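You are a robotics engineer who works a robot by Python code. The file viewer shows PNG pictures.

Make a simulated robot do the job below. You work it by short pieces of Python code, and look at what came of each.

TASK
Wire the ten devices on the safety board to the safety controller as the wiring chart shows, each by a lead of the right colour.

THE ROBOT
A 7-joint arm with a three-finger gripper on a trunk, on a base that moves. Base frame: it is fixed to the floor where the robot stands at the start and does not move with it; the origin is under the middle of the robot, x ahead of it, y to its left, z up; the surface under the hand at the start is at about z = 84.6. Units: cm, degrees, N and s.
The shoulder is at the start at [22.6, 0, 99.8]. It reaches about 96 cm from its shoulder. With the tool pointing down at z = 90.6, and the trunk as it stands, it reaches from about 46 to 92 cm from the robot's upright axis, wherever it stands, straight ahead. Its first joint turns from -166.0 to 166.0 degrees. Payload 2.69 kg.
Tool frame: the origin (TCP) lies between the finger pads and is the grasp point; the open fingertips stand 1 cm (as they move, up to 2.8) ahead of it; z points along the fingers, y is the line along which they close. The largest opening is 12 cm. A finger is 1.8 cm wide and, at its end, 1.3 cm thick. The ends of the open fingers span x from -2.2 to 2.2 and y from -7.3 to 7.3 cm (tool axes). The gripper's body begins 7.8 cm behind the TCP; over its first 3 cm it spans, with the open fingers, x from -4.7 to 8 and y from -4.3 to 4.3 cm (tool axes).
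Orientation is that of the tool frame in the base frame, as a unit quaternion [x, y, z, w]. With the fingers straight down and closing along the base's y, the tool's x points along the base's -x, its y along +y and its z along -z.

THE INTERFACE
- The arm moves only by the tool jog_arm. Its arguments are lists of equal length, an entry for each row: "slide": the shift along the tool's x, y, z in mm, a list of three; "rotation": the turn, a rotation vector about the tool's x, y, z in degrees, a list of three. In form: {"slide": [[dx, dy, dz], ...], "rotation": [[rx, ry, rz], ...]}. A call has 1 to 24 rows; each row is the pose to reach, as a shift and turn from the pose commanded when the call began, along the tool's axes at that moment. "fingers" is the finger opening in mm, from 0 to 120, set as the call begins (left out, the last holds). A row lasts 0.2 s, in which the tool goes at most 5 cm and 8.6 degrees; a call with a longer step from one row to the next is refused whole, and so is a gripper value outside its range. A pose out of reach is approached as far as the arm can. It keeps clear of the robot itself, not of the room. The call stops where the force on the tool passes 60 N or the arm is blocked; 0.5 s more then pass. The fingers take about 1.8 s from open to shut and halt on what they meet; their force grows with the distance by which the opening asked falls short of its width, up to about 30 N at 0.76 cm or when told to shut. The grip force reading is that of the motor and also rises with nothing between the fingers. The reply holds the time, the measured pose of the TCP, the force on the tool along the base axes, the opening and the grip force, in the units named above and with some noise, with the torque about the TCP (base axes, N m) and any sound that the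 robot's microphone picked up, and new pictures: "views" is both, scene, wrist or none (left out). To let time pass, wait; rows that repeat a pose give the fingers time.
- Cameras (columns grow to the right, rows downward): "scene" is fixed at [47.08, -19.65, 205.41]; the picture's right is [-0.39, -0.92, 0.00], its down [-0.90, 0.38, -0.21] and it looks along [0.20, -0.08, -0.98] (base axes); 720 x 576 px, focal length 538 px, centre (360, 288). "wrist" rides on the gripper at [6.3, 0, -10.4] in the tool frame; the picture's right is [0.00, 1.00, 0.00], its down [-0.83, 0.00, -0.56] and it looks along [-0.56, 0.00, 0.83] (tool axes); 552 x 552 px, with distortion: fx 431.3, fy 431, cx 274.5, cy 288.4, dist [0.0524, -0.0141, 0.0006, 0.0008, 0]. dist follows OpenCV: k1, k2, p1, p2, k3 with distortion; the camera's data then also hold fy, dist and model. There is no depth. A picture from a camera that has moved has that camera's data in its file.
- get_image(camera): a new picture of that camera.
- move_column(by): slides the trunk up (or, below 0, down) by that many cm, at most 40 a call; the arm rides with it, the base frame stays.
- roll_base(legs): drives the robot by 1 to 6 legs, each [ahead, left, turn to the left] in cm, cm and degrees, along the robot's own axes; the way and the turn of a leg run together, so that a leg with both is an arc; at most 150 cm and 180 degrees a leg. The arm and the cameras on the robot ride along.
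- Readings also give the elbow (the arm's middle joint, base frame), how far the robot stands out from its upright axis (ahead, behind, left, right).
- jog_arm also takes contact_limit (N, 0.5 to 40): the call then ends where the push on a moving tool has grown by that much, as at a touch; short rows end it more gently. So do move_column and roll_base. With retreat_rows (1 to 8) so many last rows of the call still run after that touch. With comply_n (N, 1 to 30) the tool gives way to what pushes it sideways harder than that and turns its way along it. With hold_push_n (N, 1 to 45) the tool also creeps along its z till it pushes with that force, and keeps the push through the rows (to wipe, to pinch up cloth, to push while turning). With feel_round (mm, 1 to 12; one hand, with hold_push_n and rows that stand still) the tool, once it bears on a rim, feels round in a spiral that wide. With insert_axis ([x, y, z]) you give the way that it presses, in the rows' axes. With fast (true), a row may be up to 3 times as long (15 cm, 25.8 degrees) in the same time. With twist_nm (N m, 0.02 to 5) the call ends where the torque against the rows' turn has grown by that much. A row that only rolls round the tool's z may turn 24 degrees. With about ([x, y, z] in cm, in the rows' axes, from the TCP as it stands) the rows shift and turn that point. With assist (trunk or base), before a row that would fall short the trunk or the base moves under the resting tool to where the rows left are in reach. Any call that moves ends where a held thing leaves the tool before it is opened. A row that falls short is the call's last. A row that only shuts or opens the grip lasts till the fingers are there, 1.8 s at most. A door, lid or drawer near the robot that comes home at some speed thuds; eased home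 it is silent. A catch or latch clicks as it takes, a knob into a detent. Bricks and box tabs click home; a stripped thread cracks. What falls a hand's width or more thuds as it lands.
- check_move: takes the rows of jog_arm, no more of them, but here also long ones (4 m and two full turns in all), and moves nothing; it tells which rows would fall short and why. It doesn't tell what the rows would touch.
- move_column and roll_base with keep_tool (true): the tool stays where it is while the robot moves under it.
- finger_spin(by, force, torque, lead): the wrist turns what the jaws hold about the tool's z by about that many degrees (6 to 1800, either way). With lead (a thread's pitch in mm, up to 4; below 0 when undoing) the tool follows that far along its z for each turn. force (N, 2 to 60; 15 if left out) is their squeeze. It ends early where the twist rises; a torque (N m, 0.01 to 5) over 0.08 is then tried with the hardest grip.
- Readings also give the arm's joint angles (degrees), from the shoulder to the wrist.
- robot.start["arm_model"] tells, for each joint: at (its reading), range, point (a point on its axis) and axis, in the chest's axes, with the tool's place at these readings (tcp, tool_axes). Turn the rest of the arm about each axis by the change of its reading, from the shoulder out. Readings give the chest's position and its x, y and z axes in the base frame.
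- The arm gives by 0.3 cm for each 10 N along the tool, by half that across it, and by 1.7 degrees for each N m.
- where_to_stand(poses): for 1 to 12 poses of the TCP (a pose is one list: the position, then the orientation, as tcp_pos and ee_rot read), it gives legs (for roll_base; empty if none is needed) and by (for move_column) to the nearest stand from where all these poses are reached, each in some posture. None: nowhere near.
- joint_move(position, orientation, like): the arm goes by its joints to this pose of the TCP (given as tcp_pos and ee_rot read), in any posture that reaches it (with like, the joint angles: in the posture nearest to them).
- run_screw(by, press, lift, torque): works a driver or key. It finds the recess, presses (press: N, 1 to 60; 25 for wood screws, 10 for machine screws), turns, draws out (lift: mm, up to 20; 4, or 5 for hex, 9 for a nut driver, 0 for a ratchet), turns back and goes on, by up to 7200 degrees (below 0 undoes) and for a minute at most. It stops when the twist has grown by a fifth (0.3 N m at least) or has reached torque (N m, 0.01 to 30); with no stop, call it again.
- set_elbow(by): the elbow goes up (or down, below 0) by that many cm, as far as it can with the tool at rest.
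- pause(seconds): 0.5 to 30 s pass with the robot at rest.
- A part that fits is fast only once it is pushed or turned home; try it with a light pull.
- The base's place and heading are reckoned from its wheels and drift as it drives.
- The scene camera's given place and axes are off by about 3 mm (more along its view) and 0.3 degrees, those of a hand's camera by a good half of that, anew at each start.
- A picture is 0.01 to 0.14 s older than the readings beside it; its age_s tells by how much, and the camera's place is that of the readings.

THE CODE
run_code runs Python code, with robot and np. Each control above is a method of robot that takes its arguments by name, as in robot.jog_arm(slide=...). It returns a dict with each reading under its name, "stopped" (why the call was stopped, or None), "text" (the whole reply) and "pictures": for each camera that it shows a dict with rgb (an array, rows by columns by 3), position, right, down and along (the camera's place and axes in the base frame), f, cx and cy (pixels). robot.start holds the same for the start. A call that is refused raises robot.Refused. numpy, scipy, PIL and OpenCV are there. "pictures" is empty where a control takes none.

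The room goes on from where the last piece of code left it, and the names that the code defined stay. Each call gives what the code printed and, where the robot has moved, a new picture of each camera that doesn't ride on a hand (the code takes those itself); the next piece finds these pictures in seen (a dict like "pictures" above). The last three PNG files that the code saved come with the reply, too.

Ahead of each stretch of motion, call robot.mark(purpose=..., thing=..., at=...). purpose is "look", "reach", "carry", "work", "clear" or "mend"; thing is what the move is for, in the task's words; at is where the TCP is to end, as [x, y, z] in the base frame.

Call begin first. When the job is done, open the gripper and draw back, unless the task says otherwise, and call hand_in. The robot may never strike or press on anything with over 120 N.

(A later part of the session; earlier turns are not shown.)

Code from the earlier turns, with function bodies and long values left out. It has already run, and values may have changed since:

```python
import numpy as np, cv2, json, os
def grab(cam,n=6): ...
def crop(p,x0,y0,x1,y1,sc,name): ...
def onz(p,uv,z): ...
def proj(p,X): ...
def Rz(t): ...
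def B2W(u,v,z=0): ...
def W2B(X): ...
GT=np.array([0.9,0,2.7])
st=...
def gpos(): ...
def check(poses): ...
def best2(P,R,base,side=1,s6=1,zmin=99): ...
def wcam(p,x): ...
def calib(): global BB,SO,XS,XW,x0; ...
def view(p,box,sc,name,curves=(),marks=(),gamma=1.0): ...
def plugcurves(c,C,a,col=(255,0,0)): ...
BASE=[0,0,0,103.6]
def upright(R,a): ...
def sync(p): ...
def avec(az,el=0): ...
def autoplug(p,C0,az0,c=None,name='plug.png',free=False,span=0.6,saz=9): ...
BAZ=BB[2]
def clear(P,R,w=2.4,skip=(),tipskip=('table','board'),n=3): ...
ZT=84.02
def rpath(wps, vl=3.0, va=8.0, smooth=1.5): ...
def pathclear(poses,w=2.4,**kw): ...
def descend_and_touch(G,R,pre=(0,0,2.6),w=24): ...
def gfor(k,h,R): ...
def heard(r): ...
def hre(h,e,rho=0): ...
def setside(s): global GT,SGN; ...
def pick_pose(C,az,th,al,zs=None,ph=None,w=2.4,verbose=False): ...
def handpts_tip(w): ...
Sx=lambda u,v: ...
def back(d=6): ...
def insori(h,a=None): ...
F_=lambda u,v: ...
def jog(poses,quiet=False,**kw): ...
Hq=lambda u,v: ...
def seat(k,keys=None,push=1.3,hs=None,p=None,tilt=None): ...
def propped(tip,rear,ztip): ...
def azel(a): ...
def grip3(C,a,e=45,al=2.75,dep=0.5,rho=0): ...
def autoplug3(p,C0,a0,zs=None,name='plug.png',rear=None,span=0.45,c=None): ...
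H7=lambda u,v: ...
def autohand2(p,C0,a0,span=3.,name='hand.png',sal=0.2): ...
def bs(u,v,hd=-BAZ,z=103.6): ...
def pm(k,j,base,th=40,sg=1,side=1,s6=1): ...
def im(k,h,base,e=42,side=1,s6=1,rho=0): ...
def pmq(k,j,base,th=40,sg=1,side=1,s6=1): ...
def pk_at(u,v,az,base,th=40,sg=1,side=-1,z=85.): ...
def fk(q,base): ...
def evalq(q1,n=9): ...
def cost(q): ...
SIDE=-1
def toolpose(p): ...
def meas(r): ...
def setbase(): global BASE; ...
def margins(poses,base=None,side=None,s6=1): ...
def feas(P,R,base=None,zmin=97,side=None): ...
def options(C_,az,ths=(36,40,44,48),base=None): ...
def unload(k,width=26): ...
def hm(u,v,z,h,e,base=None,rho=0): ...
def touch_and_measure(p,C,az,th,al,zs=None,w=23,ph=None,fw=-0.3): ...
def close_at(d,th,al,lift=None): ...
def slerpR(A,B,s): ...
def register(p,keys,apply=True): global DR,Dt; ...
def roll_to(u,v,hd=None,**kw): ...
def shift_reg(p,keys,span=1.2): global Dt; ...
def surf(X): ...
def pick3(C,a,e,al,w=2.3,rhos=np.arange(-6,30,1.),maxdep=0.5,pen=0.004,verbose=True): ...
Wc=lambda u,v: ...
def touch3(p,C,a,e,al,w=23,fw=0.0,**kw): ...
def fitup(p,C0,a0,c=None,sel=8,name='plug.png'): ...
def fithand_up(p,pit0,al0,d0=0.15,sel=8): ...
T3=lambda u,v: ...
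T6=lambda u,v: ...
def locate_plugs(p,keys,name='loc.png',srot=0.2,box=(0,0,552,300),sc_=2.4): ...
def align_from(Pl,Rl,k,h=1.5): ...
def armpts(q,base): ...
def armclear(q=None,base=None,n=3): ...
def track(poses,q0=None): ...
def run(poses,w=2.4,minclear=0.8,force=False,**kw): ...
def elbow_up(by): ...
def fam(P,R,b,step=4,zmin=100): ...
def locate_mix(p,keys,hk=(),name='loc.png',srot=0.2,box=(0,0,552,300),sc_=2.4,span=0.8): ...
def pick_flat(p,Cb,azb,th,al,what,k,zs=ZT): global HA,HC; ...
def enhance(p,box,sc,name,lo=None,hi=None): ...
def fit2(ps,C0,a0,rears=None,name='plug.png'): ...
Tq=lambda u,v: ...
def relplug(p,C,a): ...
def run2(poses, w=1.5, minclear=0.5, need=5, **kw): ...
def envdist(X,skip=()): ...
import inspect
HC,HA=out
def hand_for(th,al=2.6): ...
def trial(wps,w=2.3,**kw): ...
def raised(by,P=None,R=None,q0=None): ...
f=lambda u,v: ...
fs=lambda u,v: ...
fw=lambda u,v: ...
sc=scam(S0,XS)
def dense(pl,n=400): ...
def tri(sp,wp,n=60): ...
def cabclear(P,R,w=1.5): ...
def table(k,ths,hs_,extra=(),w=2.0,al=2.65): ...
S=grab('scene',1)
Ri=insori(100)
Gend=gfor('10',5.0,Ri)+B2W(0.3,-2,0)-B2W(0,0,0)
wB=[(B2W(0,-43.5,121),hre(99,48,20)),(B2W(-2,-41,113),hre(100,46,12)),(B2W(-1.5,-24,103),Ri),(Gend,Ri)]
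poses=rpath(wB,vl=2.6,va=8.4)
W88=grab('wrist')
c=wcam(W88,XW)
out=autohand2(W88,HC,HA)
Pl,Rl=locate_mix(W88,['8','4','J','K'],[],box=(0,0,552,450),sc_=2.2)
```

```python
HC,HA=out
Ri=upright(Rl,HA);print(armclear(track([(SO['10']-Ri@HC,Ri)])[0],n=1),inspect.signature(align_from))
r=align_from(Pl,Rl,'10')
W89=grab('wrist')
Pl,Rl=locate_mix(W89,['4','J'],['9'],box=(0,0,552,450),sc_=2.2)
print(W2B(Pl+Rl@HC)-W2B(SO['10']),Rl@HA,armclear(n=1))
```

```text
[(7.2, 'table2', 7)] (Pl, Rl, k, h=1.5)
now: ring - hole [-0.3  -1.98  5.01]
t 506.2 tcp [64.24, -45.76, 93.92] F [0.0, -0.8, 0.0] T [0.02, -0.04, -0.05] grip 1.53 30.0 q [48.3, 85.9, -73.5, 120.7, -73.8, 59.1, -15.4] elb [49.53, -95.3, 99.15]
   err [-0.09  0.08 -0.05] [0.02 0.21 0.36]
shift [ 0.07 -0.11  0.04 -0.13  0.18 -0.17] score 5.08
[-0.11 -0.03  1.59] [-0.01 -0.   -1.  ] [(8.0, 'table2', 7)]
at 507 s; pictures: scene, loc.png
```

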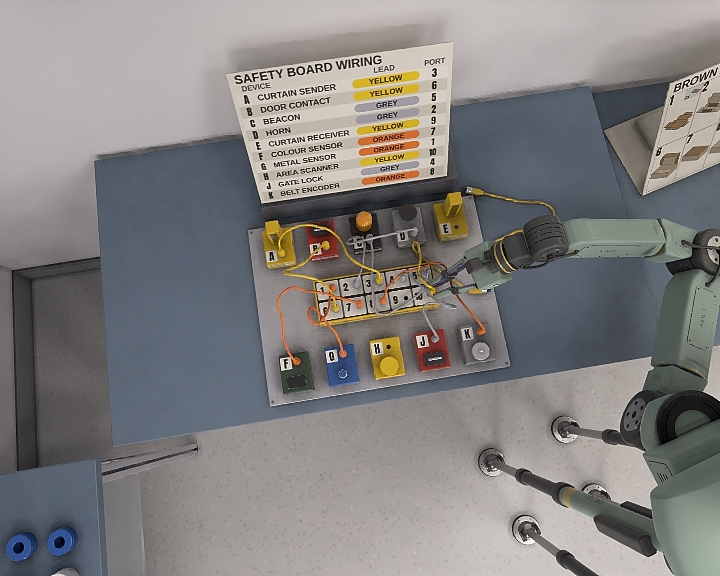

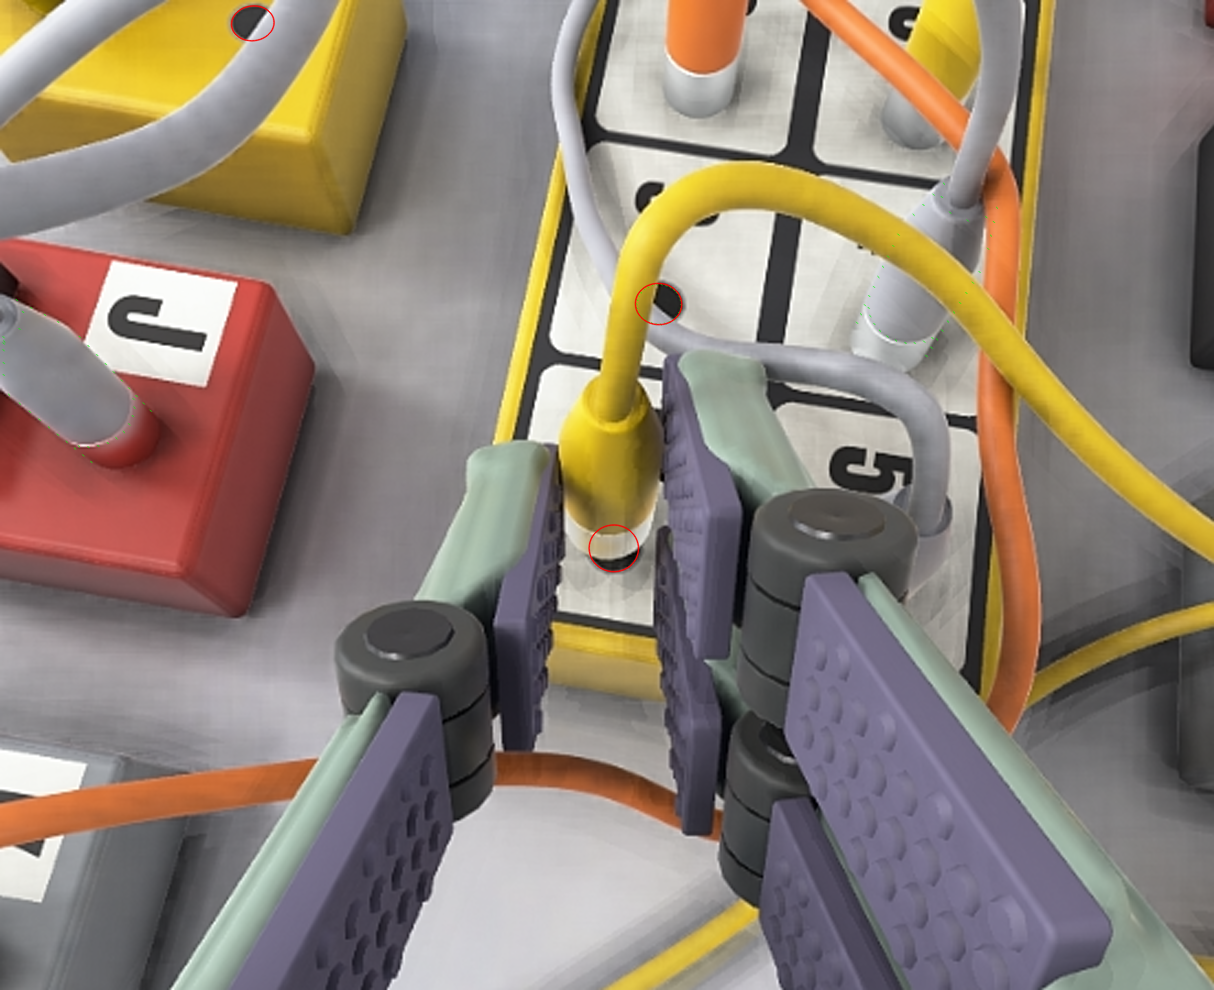

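```python
st['P'],st['R']=Pl,Rl
r=seat('10',hs={},p=W89)
print(heard(st['last']))
W90=grab('wrist');view(W90,(0,0,552,552),1.8,'/tmp/w.png')
```

```text
ring - hole [-0.11 -0.    1.59]
t 508.7 tcp [64.45, -45.64, 92.96] F [-0.4, -0.8, 2.7] T [0.03, -0.01, 0.0] grip 1.53 30.0 q [48.4, 85.1, -74.6, 120.7, -74.5, 58.6, -15.9] elb [49.46, -95.41, 98.72]
   err [ 0.1   0.18 -0.12] [ 0.24 -0.05  0.45]
finger gap 0.25, tilt 3 -> 0.36
t 511.3 tcp [64.47, -45.64, 92.13] F [-1.5, 1.6, 21.6] T [0.49, 0.05, 0.0] grip 1.53 29.8 q [47.9, 85.8, -75.8, 120.7, -75.6, 58.7, -15.5] elb [49.46, -95.12, 99.06]
   extra {'heard': 'snap'} 
   err [0.12 0.12 0.81] [ 1.62 -0.52  0.32]
snap
at 511 s; pictures: scene, w.png
```

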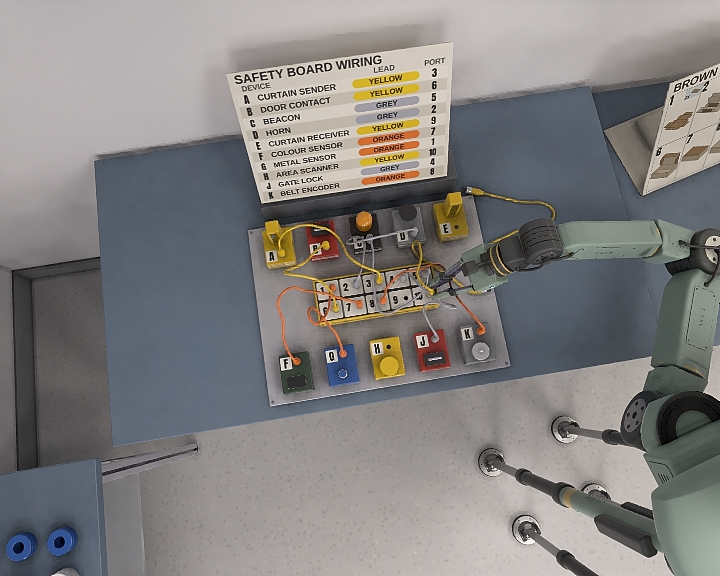

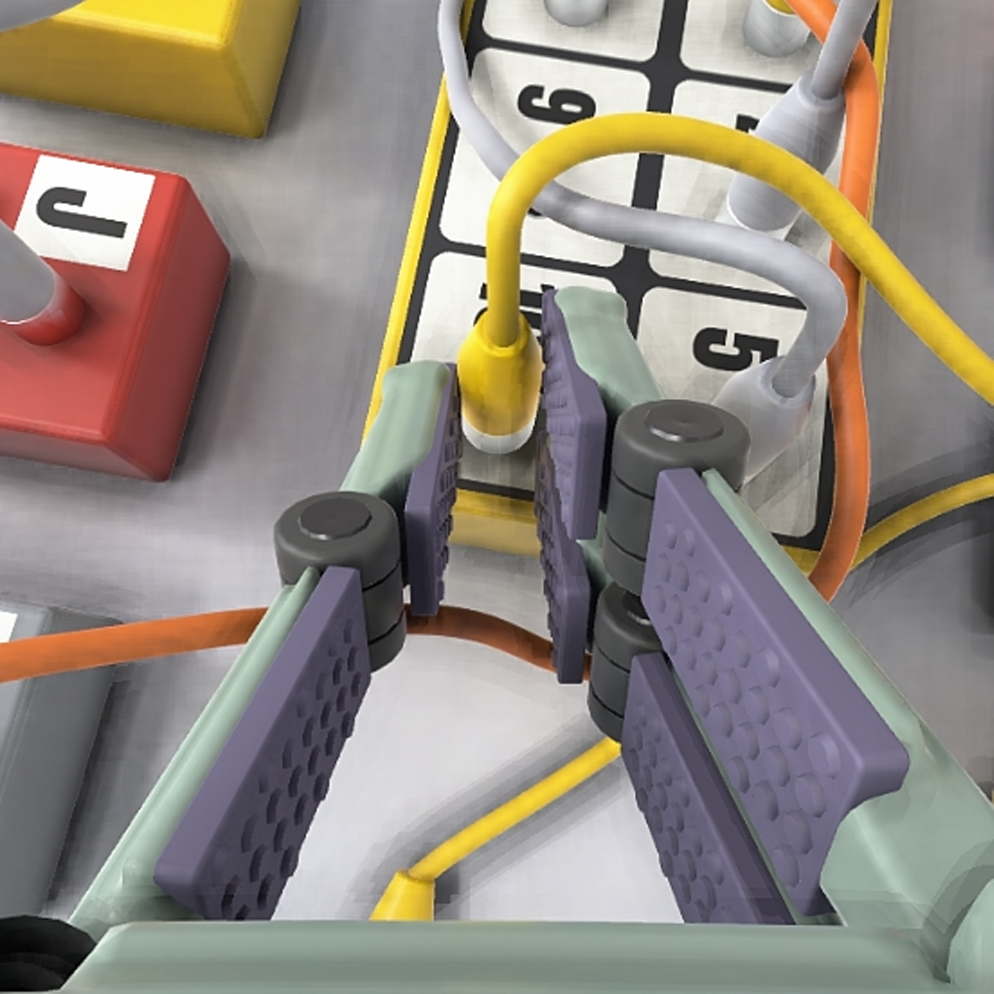

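```python
r=unload('10',width=23)
W91=grab('wrist');c=wcam(W91,XW)
fW=view(W91,(150,380,400,552),4,'/tmp/w.png')
print(W2B(onz(c,(230,487),85.35)))
crop(grab('scene',3),400,210,530,330,8,'/tmp/s.png')
```

```text
t 511.9 tcp [64.48, -45.6, 92.16] F [0.9, 1.0, 5.0] T [0.18, -0.03, -0.01] grip 1.53 30.0 q [47.6, 86.5, -75.5, 120.5, -75.3, 59.3, -15.1] elb [49.84, -94.71, 99.61]
   err [ 0.13  0.16 -0.06] [ 0.8  -0.38  0.27]
[ -2.4  -20.32  85.35]
at 513 s; pictures: scene, w.png, s.png
```

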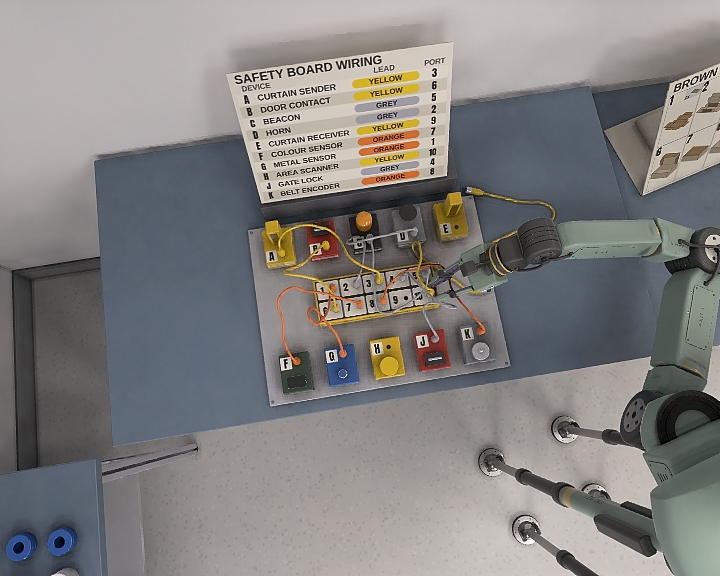

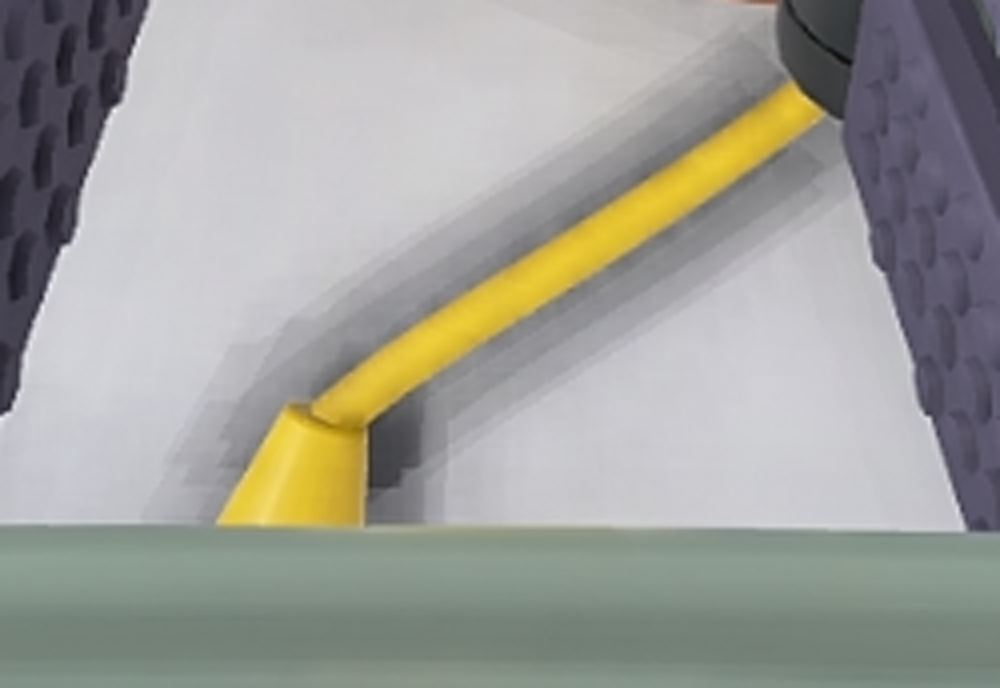

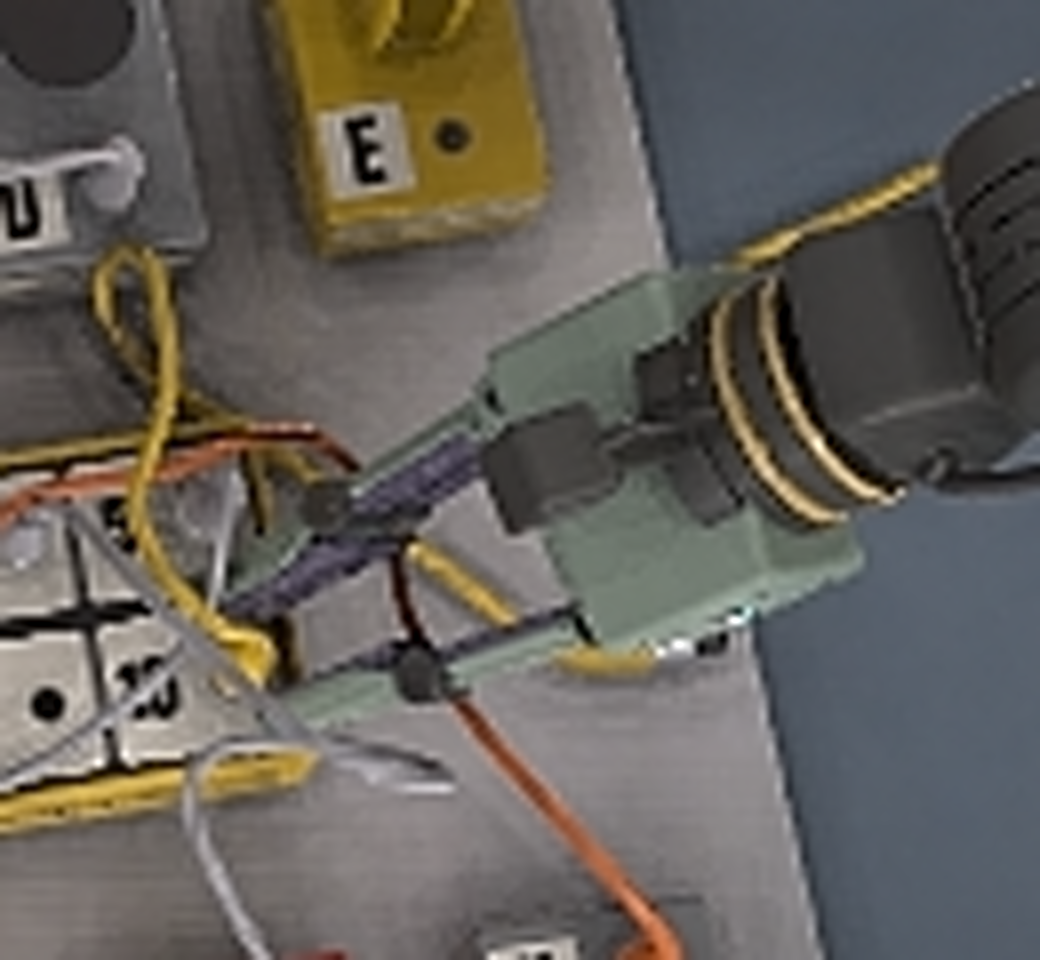

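```python
f=lambda u,v:np.array([400+(u+.5)/8-.5,210+(v+.5)/8-.5])
print(W2B(onz(sc,f(728,640),85.35)),W2B(onz(sc,f(555,660),85.35)))
setside(1)
for u,v in ((0,-34),(4,-35),(2,-38)):
    for a in (-100,-80,-60,-40,-20,0,30,60,90):
        G,R=pick_pose(B2W(u,v,84.76)+2.6*avec(a+BAZ),a+BAZ,44,2.6,ZT);P=G-R@GT
        m,q,E=best2(P,R,BASE,SIDE,zmin=96);print(u,v,a,clear(P,R,n=2),int(m),None if q is None else np.round(q))
```

```text
[ -2.98 -25.47  85.35] [ -2.75 -20.49  85.35]
0 -34 -100 [(2.75, 'links', 'table'), (3.43, 'cam', 'board')] 4 [  21.  119. -112.  111.  -69.  107.   18.]
0 -34 -80 [(2.75, 'links', 'table'), (3.37, 'palm', 'plugK')] 6 [  25.  118. -106.  122.  -82.  108.   10.]
0 -34 -60 [(0.43, 'cam', 'K'), (0.91, 'cam', 'plugK')] 7 [  30.  116. -101.  133.  -94.  108.   -0.]
0 -34 -40 [(1.49, 'cam', 'K'), (2.15, 'cam', 'plugK')] 2 [  37.  119.  -99.  145. -106.  100.  -13.]
0 -34 -20 [(2.75, 'links', 'table'), (4.01, 'cam', 'table')] -1 None
0 -34 0 [(2.75, 'links', 'table'), (4.01, 'cam', 'table')] -1 None
0 -34 30 [(2.75, 'links', 'table'), (4.01, 'cam', 'table')] -1 None
0 -34 60 [(2.75, 'links', 'table'), (4.01, 'cam', 'table')] 6 [  89.  117. -100.  139.  -45.   22.  158.]
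0 -34 90 [(2.75, 'links', 'table'), (4.01, 'cam', 'table')] 25 [ 80.  95. -92. 121. -47.  59. 138.]
4 -35 -100 [(2.75, 'links', 'table'), (3.43, 'cam', 'board')] 5 [  22.  119. -114.  106.  -73.  107.   12.]
4 -35 -80 [(2.75, 'links', 'table'), (3.43, 'cam', 'board')] 6 [  27.  118. -108.  118.  -86.  107.    3.]
4 -35 -60 [(2.75, 'links', 'table'), (3.43, 'cam', 'board')] 7 [  33.  116. -102.  130.  -99.  105.   -7.]
4 -35 -40 [(2.71, 'cam', 'K'), (2.75, 'links', 'table')] 6 [  43.  114.  -98.  141. -112.  100.  -22.]
4 -35 -20 [(2.75, 'links', 'table'), (4.01, 'cam', 'table')] -1 None
4 -35 0 [(2.75, 'links', 'table'), (4.01, 'cam', 'table')] -1 None
4 -35 30 [(2.75, 'links', 'table'), (4.01, 'cam', 'table')] 0 [  86.  121.  -99.  146. -126.   23.  -98.]
4 -35 60 [(2.75, 'links', 'table'), (4.01, 'cam', 'table')] 11 [  86.  113. -100.  131.  -46.   28.  157.]
4 -35 90 [(2.75, 'links', 'table'), (4.01, 'cam', 'table')] 32 [ 77.  91. -90. 113. -48.  65. 137.]
2 -38 -100 [(2.75, 'links', 'table'), (3.43, 'cam', 'board')] 5 [  29.  117. -109.  113.  -75.  109.   15.]
2 -38 -80 [(2.75, 'links', 'table'), (3.43, 'cam', 'board')] 5 [  33.  115. -104.  124.  -87.  110.    6.]
2 -38 -60 [(2.75, 'links', 'table'), (2.93, 'cam', 'K')] 6 [  39.  113.  -99.  136. -100.  109.   -6.]
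2 -38 -40 [(2.75, 'links', 'table'), (4.01, 'cam', 'table')] 0 [  47.  120.  -99.  147. -111.   95.  -18.]
2 -38 -20 [(2.75, 'links', 'table'), (4.01, 'cam', 'table')] -1 None
2 -38 0 [(2.75, 'links', 'table'), (4.01, 'cam', 'table')] -1 None
2 -38 30 [(2.75, 'links', 'table'), (4.01, 'cam', 'table')] -1 None
2 -38 60 [(2.75, 'links', 'table'), (4.01, 'cam', 'table')] 13 [ 93. 109. -98. 134. -48.  32. 156.]
2 -38 90 [(2.75, 'links', 'table'), (4.01, 'cam', 'table')] 30 [ 83.  92. -91. 116. -47.  66. 134.]
at 513 s; pictures: none, as the robot has not moved
```

```python
T=onz(sc,f(728,640),85.35);Rr_=onz(c,(230,487),85.35)
az=np.degrees(np.arctan2(*(T-Rr_)[1::-1]));C=Rr_+4.1*avec(az);C[2]=85.34;print(W2B(C),az-BAZ)
for th in (0,8,15):
    G,R=pick_pose(C,az,th,2.55,84.6,verbose=True);P=G-R@GT
    print(th,clear(P,R,n=3),cabclear(P,R,2.3),feas(P,R,zmin=96))
G,R=pick_pose(C,az,8,2.55,84.6)
Rv=pick_pose(C,az,2,2.55,84.6,ph=0)[1];b=back(5)
poses=trial([(b[0],st['R']),(B2W(-2.5,-20.5,96.5),slerpR(st['R'],Rv,.6)),(G+[0,0,6],Rv)])
print([armclear(q,n=1)[0][0] for q in track(poses)]);print([cabclear(P,R,2.3)[2] for P,R in poses])
```

```text
[ -2.86 -24.4   85.34] -96.36778061562376
roll 0.0 depth 0.82
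0 [(4.32, 'links', 'board'), (4.56, 'links', 'K'), (4.9, 'links', 'table')] [('J4', 3.2, 'cam'), ('C5', 4.5, 'cam'), ('K8', 2.3, 'palm')] 23
roll 3.0 depth 0.68
8 [(3.13, 'cam', 'plug10'), (4.23, 'links', 'board'), (4.26, 'cam', 'plug5')] [('J4', 2.1, 'cam'), ('C5', 2.5, 'cam'), ('K8', 0.7, 'palm')] 19
roll 6.0 depth 0.56
15 [(1.53, 'cam', 'plug10'), (3.32, 'cam', 'plug5'), (4.04, 'links', 'board')] [('J4', 1.4, 'cam'), ('C5', 1.0, 'cam'), ('K8', -0.1, 'palm')] 14
9 (0.59, 'tips', 'plug10', 0) (8.6, 'table2', 7, 0) [25, 25, 25, 26, 27, 22, 20, 17, 18]
0 [ -2.2 -11.4  92.1] [99. 44. -1.] [ 48.  87. -74. 121. -74.  60. -15.] [(0.59, 'tips', 'plug10')]
3 [ -2.2 -17.7  95.7] [96. 60.  2.] [ 51. 100. -68. 119. -66.  75.  -7.] [(6.06, 'tips', 'plug10')]
6 [ -2.5 -21.3  93.1] [94. 84.  8.] [ 44. 113. -75. 115. -63.  87.   3.] [(6.87, 'tips', 'plugK')]
8 [ -2.5 -21.9  90.7] [ -96.   88. -180.] [ 39. 114. -80. 114. -64.  91.   7.] [(5.91, 'tips', 'K')]
[8.6, 9.6, 12.6, 13.8, 14.8, 15.5, 16.0, 16.1, 16.1]
[('K8', -0.0, 'links'), ('K8', -0.2, 'tips'), ('K8', 0.8, 'tips'), ('K8', 2.0, 'tips'), ('K8', 3.2, 'tips'), ('K8', 3.8, 'tips'), ('K8', 4.4, 'tips'), ('K8', 4.4, 'links'), ('K8', 4.2, 'links')]
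at 513 s; pictures: none, as the robot has not moved
```

```python
G,R=pick_pose(C,az,2,2.55,84.6);Rv=pick_pose(C,az,-2,2.55,84.6,ph=0)[1]
b=back(4)
poses=rpath([(b[0]+[0,0,1],st['R']),(B2W(-2.5,-20.5,97),slerpR(st['R'],Rv,.6)),(G+[0,0,5.5],Rv)],vl=3,va=8.4)
robot.mark(purpose='reach',thing='yellow lead, second plug',at=[float(v) for v in np.round(G-R@GT,1)])
r=run(poses,w=2.3,minclear=0.4)
W92=grab('wrist')
Cb,azb=autoplug(W92,C,az,free=True,span=0.9)
view(W92,(0,0,552,552),1.8,'/tmp/w.png')
```

```text
9 rows; clear (0.49, 'tips', 'plug10', 0) arm (8.6, 'table2', 7, 0) margins [25, 25, 25, 26, 26, 25, 22, 21, 19] q end [ 42. 113. -79. 117. -65.  87.   7.]
every row is in reach
t 515.2 tcp [61.46, -55.12, 92.55] F [-0.5, 0.0, -0.3] T [-0.03, -0.01, 0.0] grip 2.27 0.1 q [41.4, 111.1, -78.3, 116.2, -66.3, 89.1, 7.6] elb [50.63, -89.92, 114.31]
   err [ 0.06 -0.1  -0.18] [-0.5   0.11 -0.17]
arm clear now [(15.5, 'table', 0)]
free fit [-0.35  0.05 -0.24  1.17  0.01] score 8.08
plug ring front [ 60.14 -55.5   85.34] [ -2.78 -24.07  85.34] az -110.4 shift [-0.34  0.05 -0.28] score 8.05
at 515 s; pictures: scene, plug.png, w.png
```

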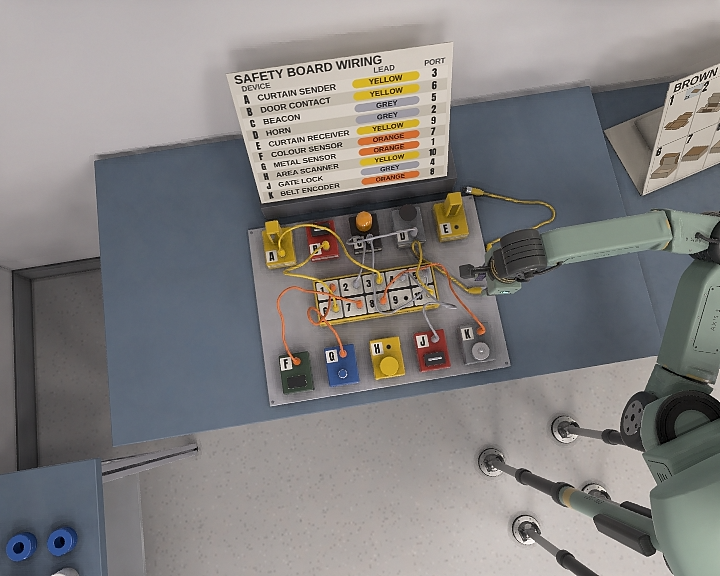

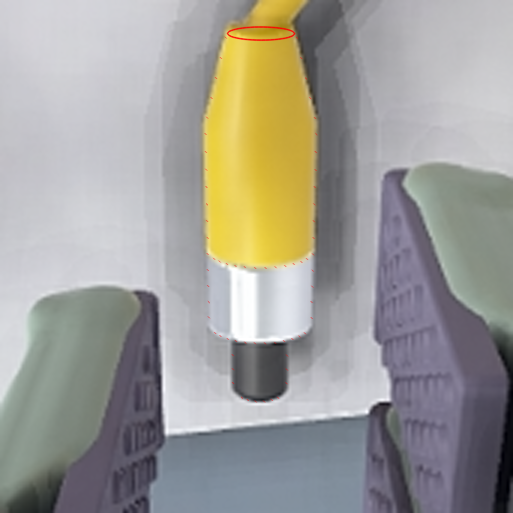

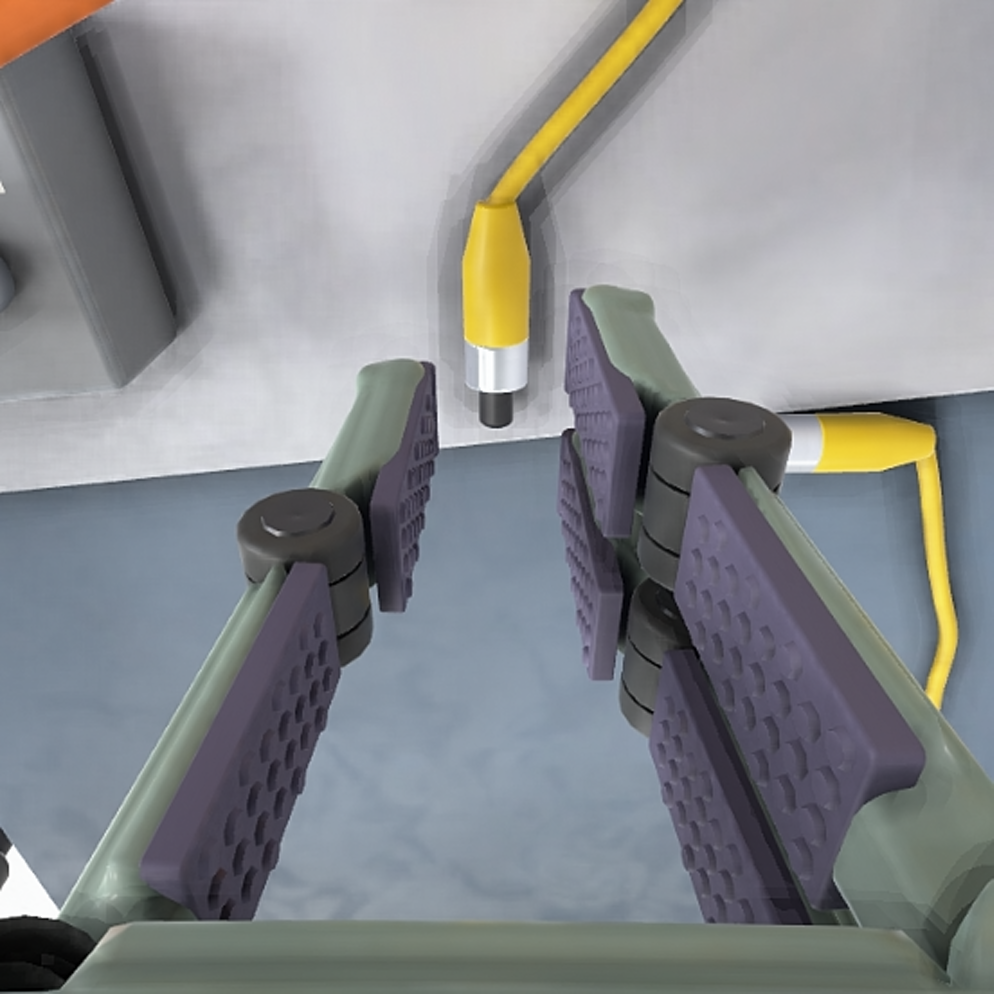

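```python
sync(W92);G,R=pick_pose(Cb,azb,2,2.55,84.6,verbose=True)
P=G+[0,0,0.3]-R@GT
poses=rpath([(G+[0,0,2.5],R),(G+[0,0,0.3],R)],vl=2,va=6)
r=run(poses,w=2.3)
print(st['last']['wrist_force'])
r=jog([(st['P'],st['R'])],fingers=0)
W93=grab('wrist',1);view(W93,(150,80,400,330),3.5,'/tmp/w.png')
```

```text
(poses, quiet=False, **kw)
roll 1.0 depth 0.78
5 rows; clear (4.48, 'cam', 'plug10', 4) arm (13.9, 'plugK', 19, 4) margins [19, 20, 21, 21, 21] q end [ 37. 109. -85. 117. -72.  88.  11.]
every row is in reach
t 516.5 tcp [61.6, -54.71, 87.45] F [0.9, -1.2, 2.0] T [0.03, -0.01, 0.02] grip 2.27 0.0 q [38.0, 109.5, -85.4, 117.3, -70.9, 87.0, 9.4] elb [51.83, -88.6, 113.07]
   err [ 0.03 -0.19 -0.14] [0.25 0.28 0.28]
arm clear now [(14.1, 'plugK', 19)]
[0.9, -1.2, 2.0]
t 517.5 tcp [61.58, -54.68, 87.41] F [1.3, -0.8, 2.9] T [0.02, -0.05, 0.02] grip 1.51 29.9 q [37.6, 109.7, -85.6, 117.3, -71.0, 87.2, 9.7] elb [51.9, -88.64, 112.89]
   extra {'mean force': [0.97, -0.41, 2.8]} 
   err [ 0.01 -0.16 -0.18] [-0.26  0.2   0.28]
at 518 s; pictures: scene, w.png
```

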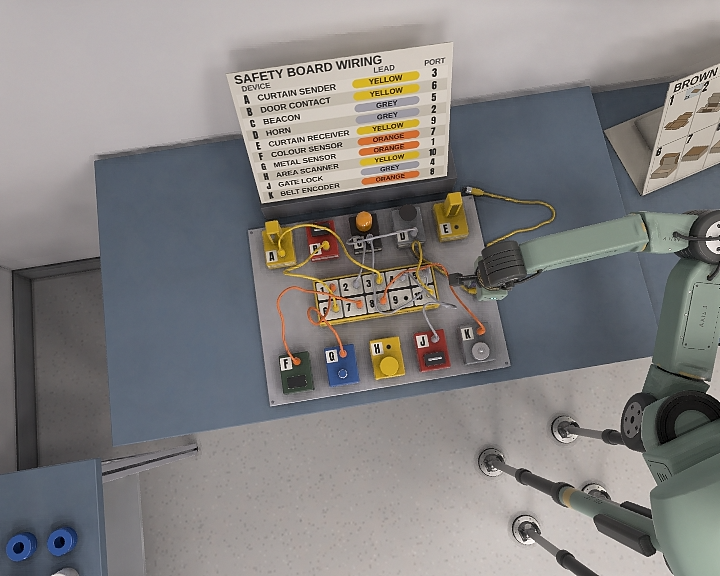

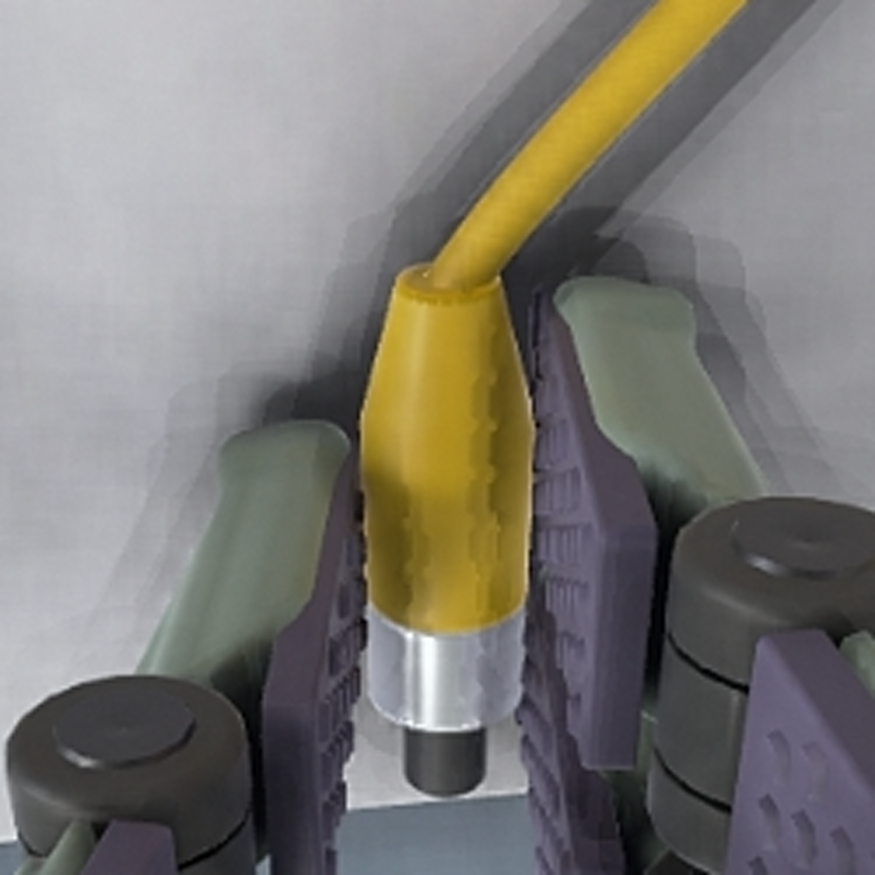

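```python
for u,v,a in ((2,-33.5,-72),(2,-35,-72),(2.5,-35,-80),(3,-35,-66)):
    G2,R2=pick_pose(B2W(u,v,84.76)+2.6*avec(a+BAZ),a+BAZ,44,2.6,ZT);P=G2-R2@GT
    m,q,E=best2(P,R2,BASE,SIDE,zmin=96);print(u,v,a,clear(P,R2,n=3),cabclear(P,R2,2.3),int(m),armclear(q,n=2))
```

```text
2 -33.5 -72 [(2.75, 'links', 'table'), (3.43, 'cam', 'board'), (3.71, 'links', 'board')] [('J4', -0.0, 'wrist'), ('C5', 7.2, 'wrist'), ('K8', 1.2, 'wrist')] 5 [(2.8, 'plugK', 19), (5.5, 'plug10', 19)]
2 -35 -72 [(2.75, 'links', 'table'), (3.43, 'cam', 'board'), (4.01, 'cam', 'table')] [('J4', 0.1, 'wrist'), ('C5', 8.3, 'wrist'), ('K8', 1.1, 'wrist')] 5 [(2.7, 'plugK', 19), (6.2, 'Ktop', 19)]
2.5 -35 -80 [(2.75, 'links', 'table'), (3.43, 'cam', 'board'), (4.01, 'cam', 'table')] [('J4', 0.6, 'wrist'), ('C5', 6.3, 'wrist'), ('K8', 1.6, 'wrist')] 6 [(4.1, 'plugK', 19), (4.6, 'plug10', 19)]
3 -35 -66 [(2.75, 'links', 'table'), (3.43, 'cam', 'board'), (4.01, 'cam', 'table')] [('J4', 1.2, 'wrist'), ('C5', 9.3, 'wrist'), ('K8', 1.5, 'wrist')] 7 [(2.5, 'plugK', 19), (6.0, 'Ktop', 19)]
at 518 s; pictures: none, as the robot has not moved
```

```python
sync(W93)
a2=-78+BAZ;G0=gpos();R0=st['R'].copy();R1=Rz(a2-azb)@R0
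G1=B2W(2.5,-35,G0[2]-0.58)
robot.mark(purpose='carry',thing='yellow lead, second plug to the table for a tilted grip',at=[float(v) for v in np.round(G1-R1@GT,1)])
poses=rpath([(G0+[0,0,1.8],R0),(G1+[0,0,2.4],R1),(G1+[0,0,0.6],R1)],vl=2.2,va=6)
r=run(poses,w=1.5)
r=jog([(G1+[0,0,z]-R1@GT,R1) for z in (0.4,0.2,0.05,-0.1,-0.25,-0.4)],contact_limit=2.5)
W94=grab('wrist',1);view(W94,(0,0,552,552),1.8,'/tmp/w.png')
```

```text
10 rows; clear (5.13, 'cam', 'plug10', 0) arm (14.5, 'plugK', 19, 0) margins [21, 21, 21, 20, 20, 20, 19, 20, 21, 21] q end [ 59. 106. -82. 121. -74.  90. -25.]
every row is in reach
t 519.9 tcp [63.6, -68.91, 87.36] F [0.4, 0.8, -0.3] T [-0.01, 0.0, 0.02] grip 1.51 29.5 q [58.9, 104.1, -81.5, 120.4, -75.1, 91.6, -25.8] elb [43.88, -98.54, 109.86]
   err [ 0.05 -0.08 -0.19] [ 0.13  0.12 -0.2 ]
arm clear now [(14.5, 'table', 0)]
t 521.4 tcp [63.67, -68.84, 86.75] F [0.4, 0.4, 0.5] T [0.01, 0.03, -0.01] grip 1.51 30.1 q [58.8, 103.8, -82.2, 120.6, -75.7, 91.2, -25.6] elb [44.08, -98.36, 109.8]
   extra {'stopped in row 5': "the force on the tool changed by as much as was asked; the commanded pose now lies on the row's line, as far along as the tool got"} 
   err [ 0.12 -0.01  0.2 ] [ 0.13  0.12 -0.2 ]
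at 521 s; pictures: scene, w.png
```

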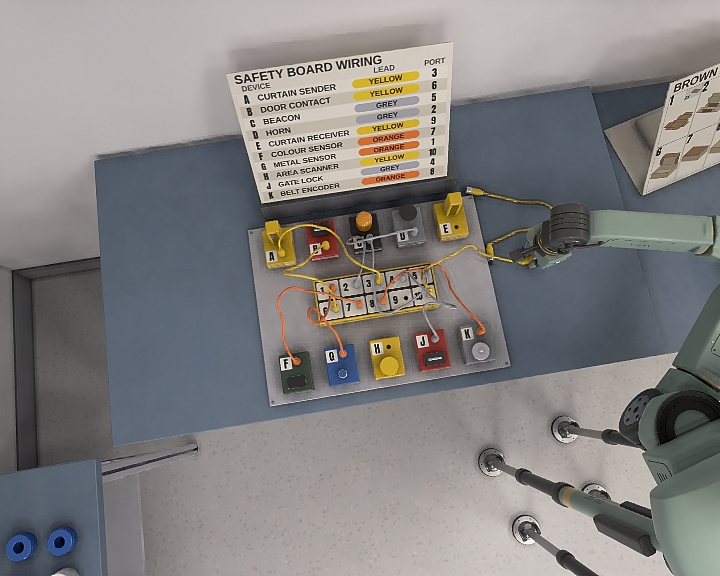

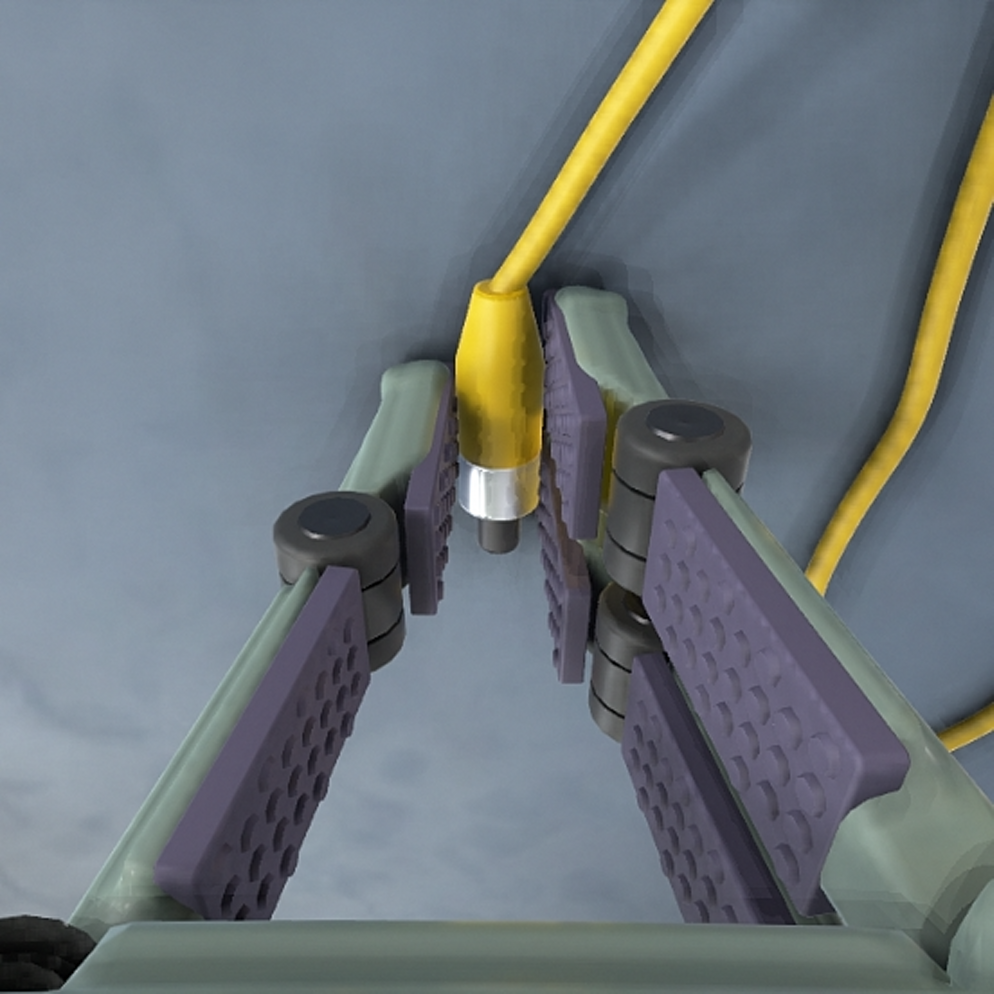

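```python
sync(W94)
Pc,Rc=toolpose(W94);C=Pc+Rc@GT+2.55*avec(a2);C[2]=84.76
Cb,azb=autoplug(W94,C,a2,span=0.45,saz=6,free=True)
G,R=pick_pose(Cb,azb,43,2.58,ZT,verbose=True)
poses=rpath([(gpos()+[0,0,0.7],slerpR(st['R'],R,0.1)),(G+[0,0,1.0]-0.2*avec(azb),R)],vl=2,va=8.4)
print([round(float((P+handpts_tip(2.3)@R_.T)[:,2].min()-ZT),2) for P,R_ in poses],pathclear(poses,2.3),[armclear(q,n=1)[0] for q in track(poses)][-2:],margins(poses))
```

```text
free fit [-0.05  0.01  0.08  0.83  0.01] score 7.97
plug ring front [ 62.7  -69.88  84.76] [  3.12 -37.43  84.76] az -91.7 shift [-0.04  0.01  0.04] score 7.89
roll 15.0 depth 0.16
[0.34, 0.67, 0.79, 0.84, 0.89, 0.93, 0.95] (3.8, 'links', 'table', 6) [(7.7, 'plugK', 19), (6.8, 'plugK', 19)] [21, 17, 14, 11, 9, 7, 4]
at 521 s; pictures: plug.png
```

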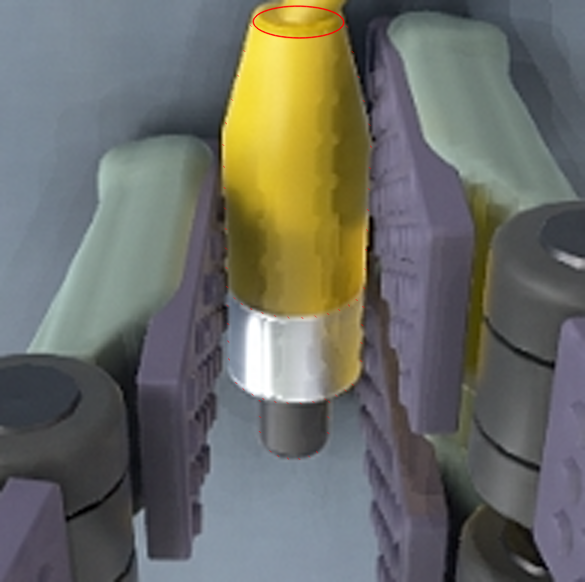

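```python
r=check(poses)
if 'every row' in r['text']:
    robot.mark(purpose='reach',thing='yellow lead, second plug (tilted grip)',at=[float(v) for v in np.round(G-R@GT,1)])
    r=jog([(st['P'],st['R'])],fingers=23,quiet=True)
    r=run(poses,w=2.3)
    W95=grab('wrist',1)
    Cb,azb=autoplug(W95,Cb,azb,free=True,span=0.9,saz=15)
    view(W95,(0,0,552,552),1.8,'/tmp/w.png')
```

```text
every row is in reach
7 rows; clear (3.8, 'links', 'table', 6) arm (6.8, 'plugK', 19, 6) margins [21, 17, 14, 11, 9, 7, 4] q end [  30.  118. -100.  121.  -84.  111.    2.]
every row is in reach
t 523.6 tcp [63.04, -66.67, 88.08] F [0.0, 0.8, 0.2] T [0.0, -0.04, -0.03] grip 2.27 0.0 q [30.1, 119.8, -101.3, 120.8, -83.5, 108.8, 1.5] elb [52.23, -83.62, 117.93]
   err [-0.08 -0.1  -0.02] [ 0.06 -0.17 -0.08]
arm clear now [(7.0, 'plugK', 19)]
free fit [ 0.06 -0.04 -0.4   0.97 -0.  ] score 6.80
plug ring front [ 62.64 -69.95  84.76] [  3.08 -37.51  84.76] az -92.1 shift [ 0.07 -0.05 -0.41] score 6.65
at 524 s; pictures: scene, plug.png, w.png
```

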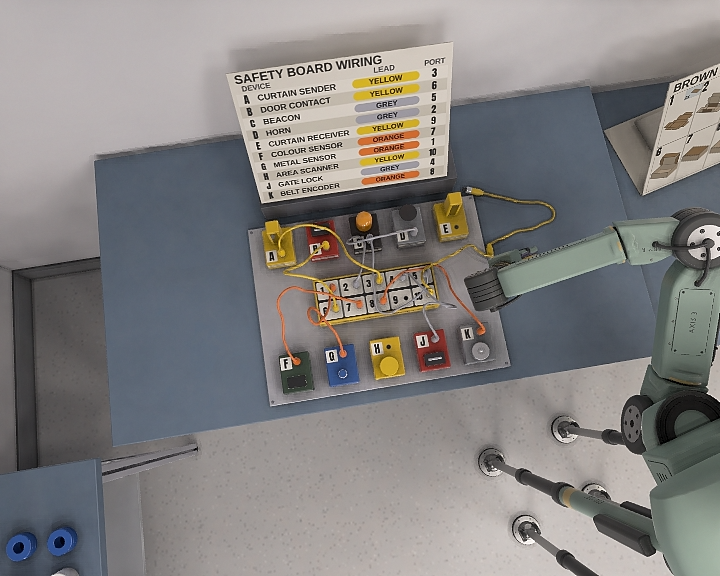

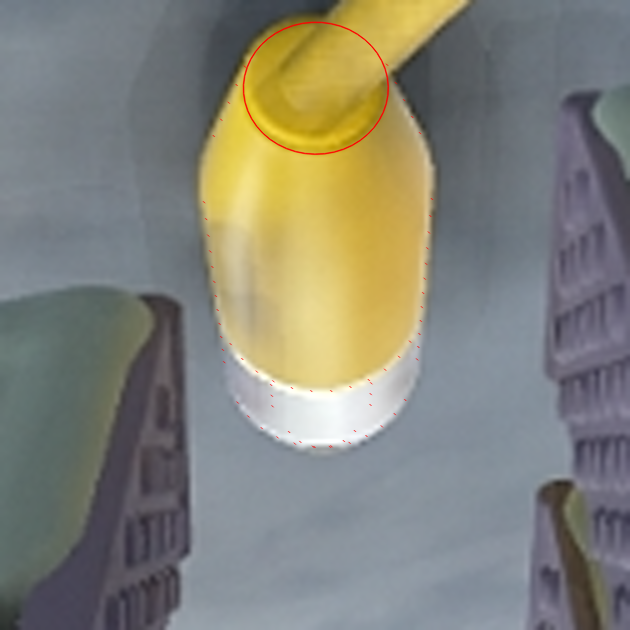

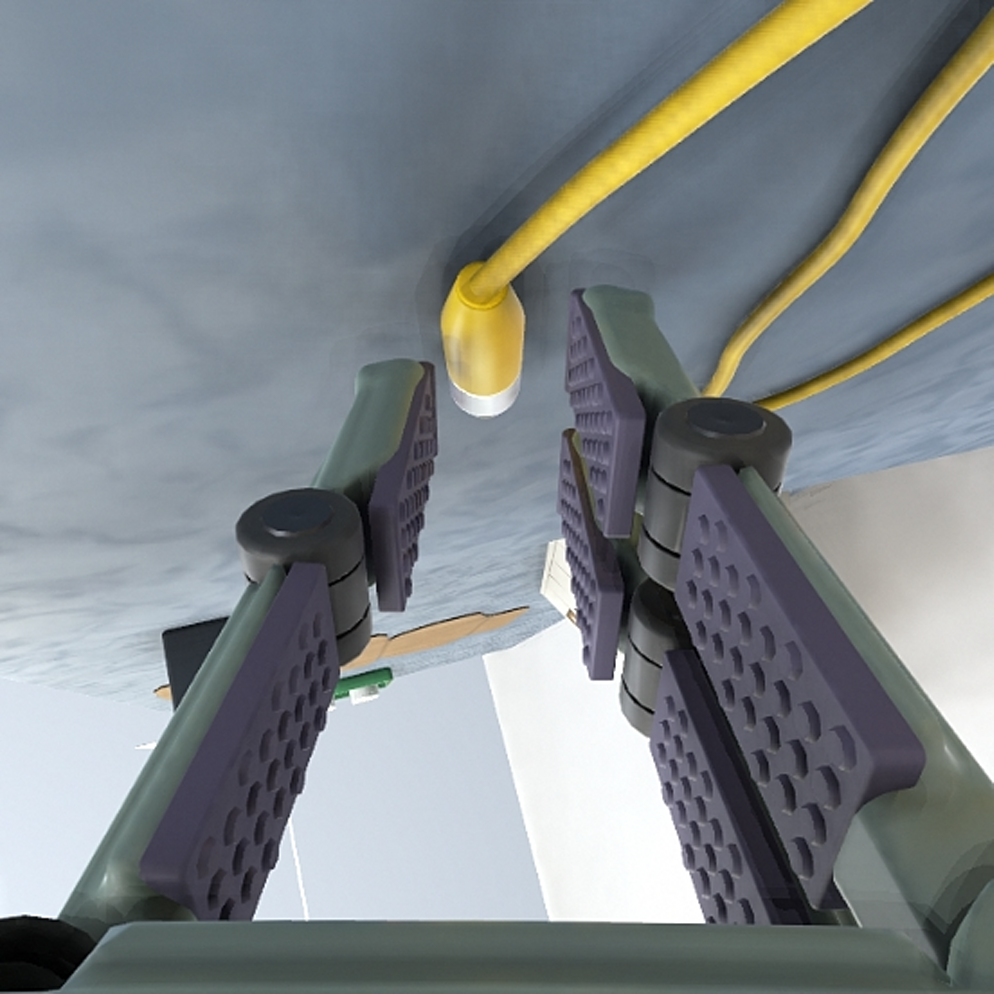

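```python
PREZ=0.65
def touchdown(p,C,az,th,al,zs=None,w=23,ph=None,fw=-0.3):
    sync(p);G,R=pick_pose(C,az,th,al,zs,ph=ph,w=w/10,verbose=True)
    q=descend_and_touch(G,R,pre=np.array([0,0,PREZ])+fw*min(1,PREZ/2.4)*avec(az),w=w)
    if q is None: return None
    view(q,(170,100,390,320),3,'touch.png',plugcurves(wcam(q,XW),C,avec(az)))
    return q
W96,ok=pick_flat(W95,Cb,azb,43,2.6,'yellow lead, second plug to socket H','H')
PREZ=2.4
print(ok,HC,HA)
```

```text
roll 15.0 depth 0.16
clear (3.15, 'links', 'table', 0) margin 5
every row is in reach
t 524.2 tcp [63.02, -66.93, 87.35] F [0.0, 0.4, 0.5] T [-0.02, 0.0, 0.0] grip 2.27 0.0 q [30.3, 119.4, -102.0, 121.2, -84.3, 108.3, 1.8] elb [52.29, -83.71, 117.36]
   err [-0.06 -0.12 -0.1 ] [ 0.2  -0.08  0.32]
t 525.9 tcp [63.14, -67.04, 87.09] F [0.2, -0.9, 0.5] T [0.0, 0.03, 0.0] grip 2.27 0.1 q [30.2, 119.1, -102.3, 121.3, -84.5, 108.1, 2.0] elb [52.39, -83.57, 117.59]
   extra {'stopped in row 6': "the force on the tool changed by as much as was asked; the commanded pose now lies on the row's line, as far along as the tool got"} 
   err [ 0.06 -0.23  0.44] [ 0.16 -0.06  0.39]
grip point - plan [-0.    0.07  0.03] [0.   0.   0.03]
free fit [-0.03 -0.01 -0.28  1.47 -0.01] score 6.12
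plug ring front [ 62.64 -69.91  84.76] [  3.07 -37.47  84.76] az -92.1 shift [-0.04 -0.01  0.05] score 5.74
along 2.63 lat -0.02 dyaw 0.0
t 526.7 tcp [63.23, -66.94, 87.25] F [1.8, -0.9, 2.4] T [0.0, -0.09, -0.01] grip 1.48 29.9 q [30.2, 119.2, -102.3, 121.3, -84.6, 108.2, 2.1] elb [52.39, -83.57, 117.59]
   extra {'mean force': [1.01, -0.05, 1.92]} 
   err [ 0.15 -0.13  0.12] [ 0.18 -0.23  0.38]
in hand: pitch 41.6 yaw -1.5 along 2.52 depth 0.09 y 0.03 score 6.45 [-1.04 -0.04  4.31]
True [-1.04 -0.04  4.31] [-0.75 -0.03  0.66]
at 527 s; pictures: scene, touch.png, plug.png, hand.png
```

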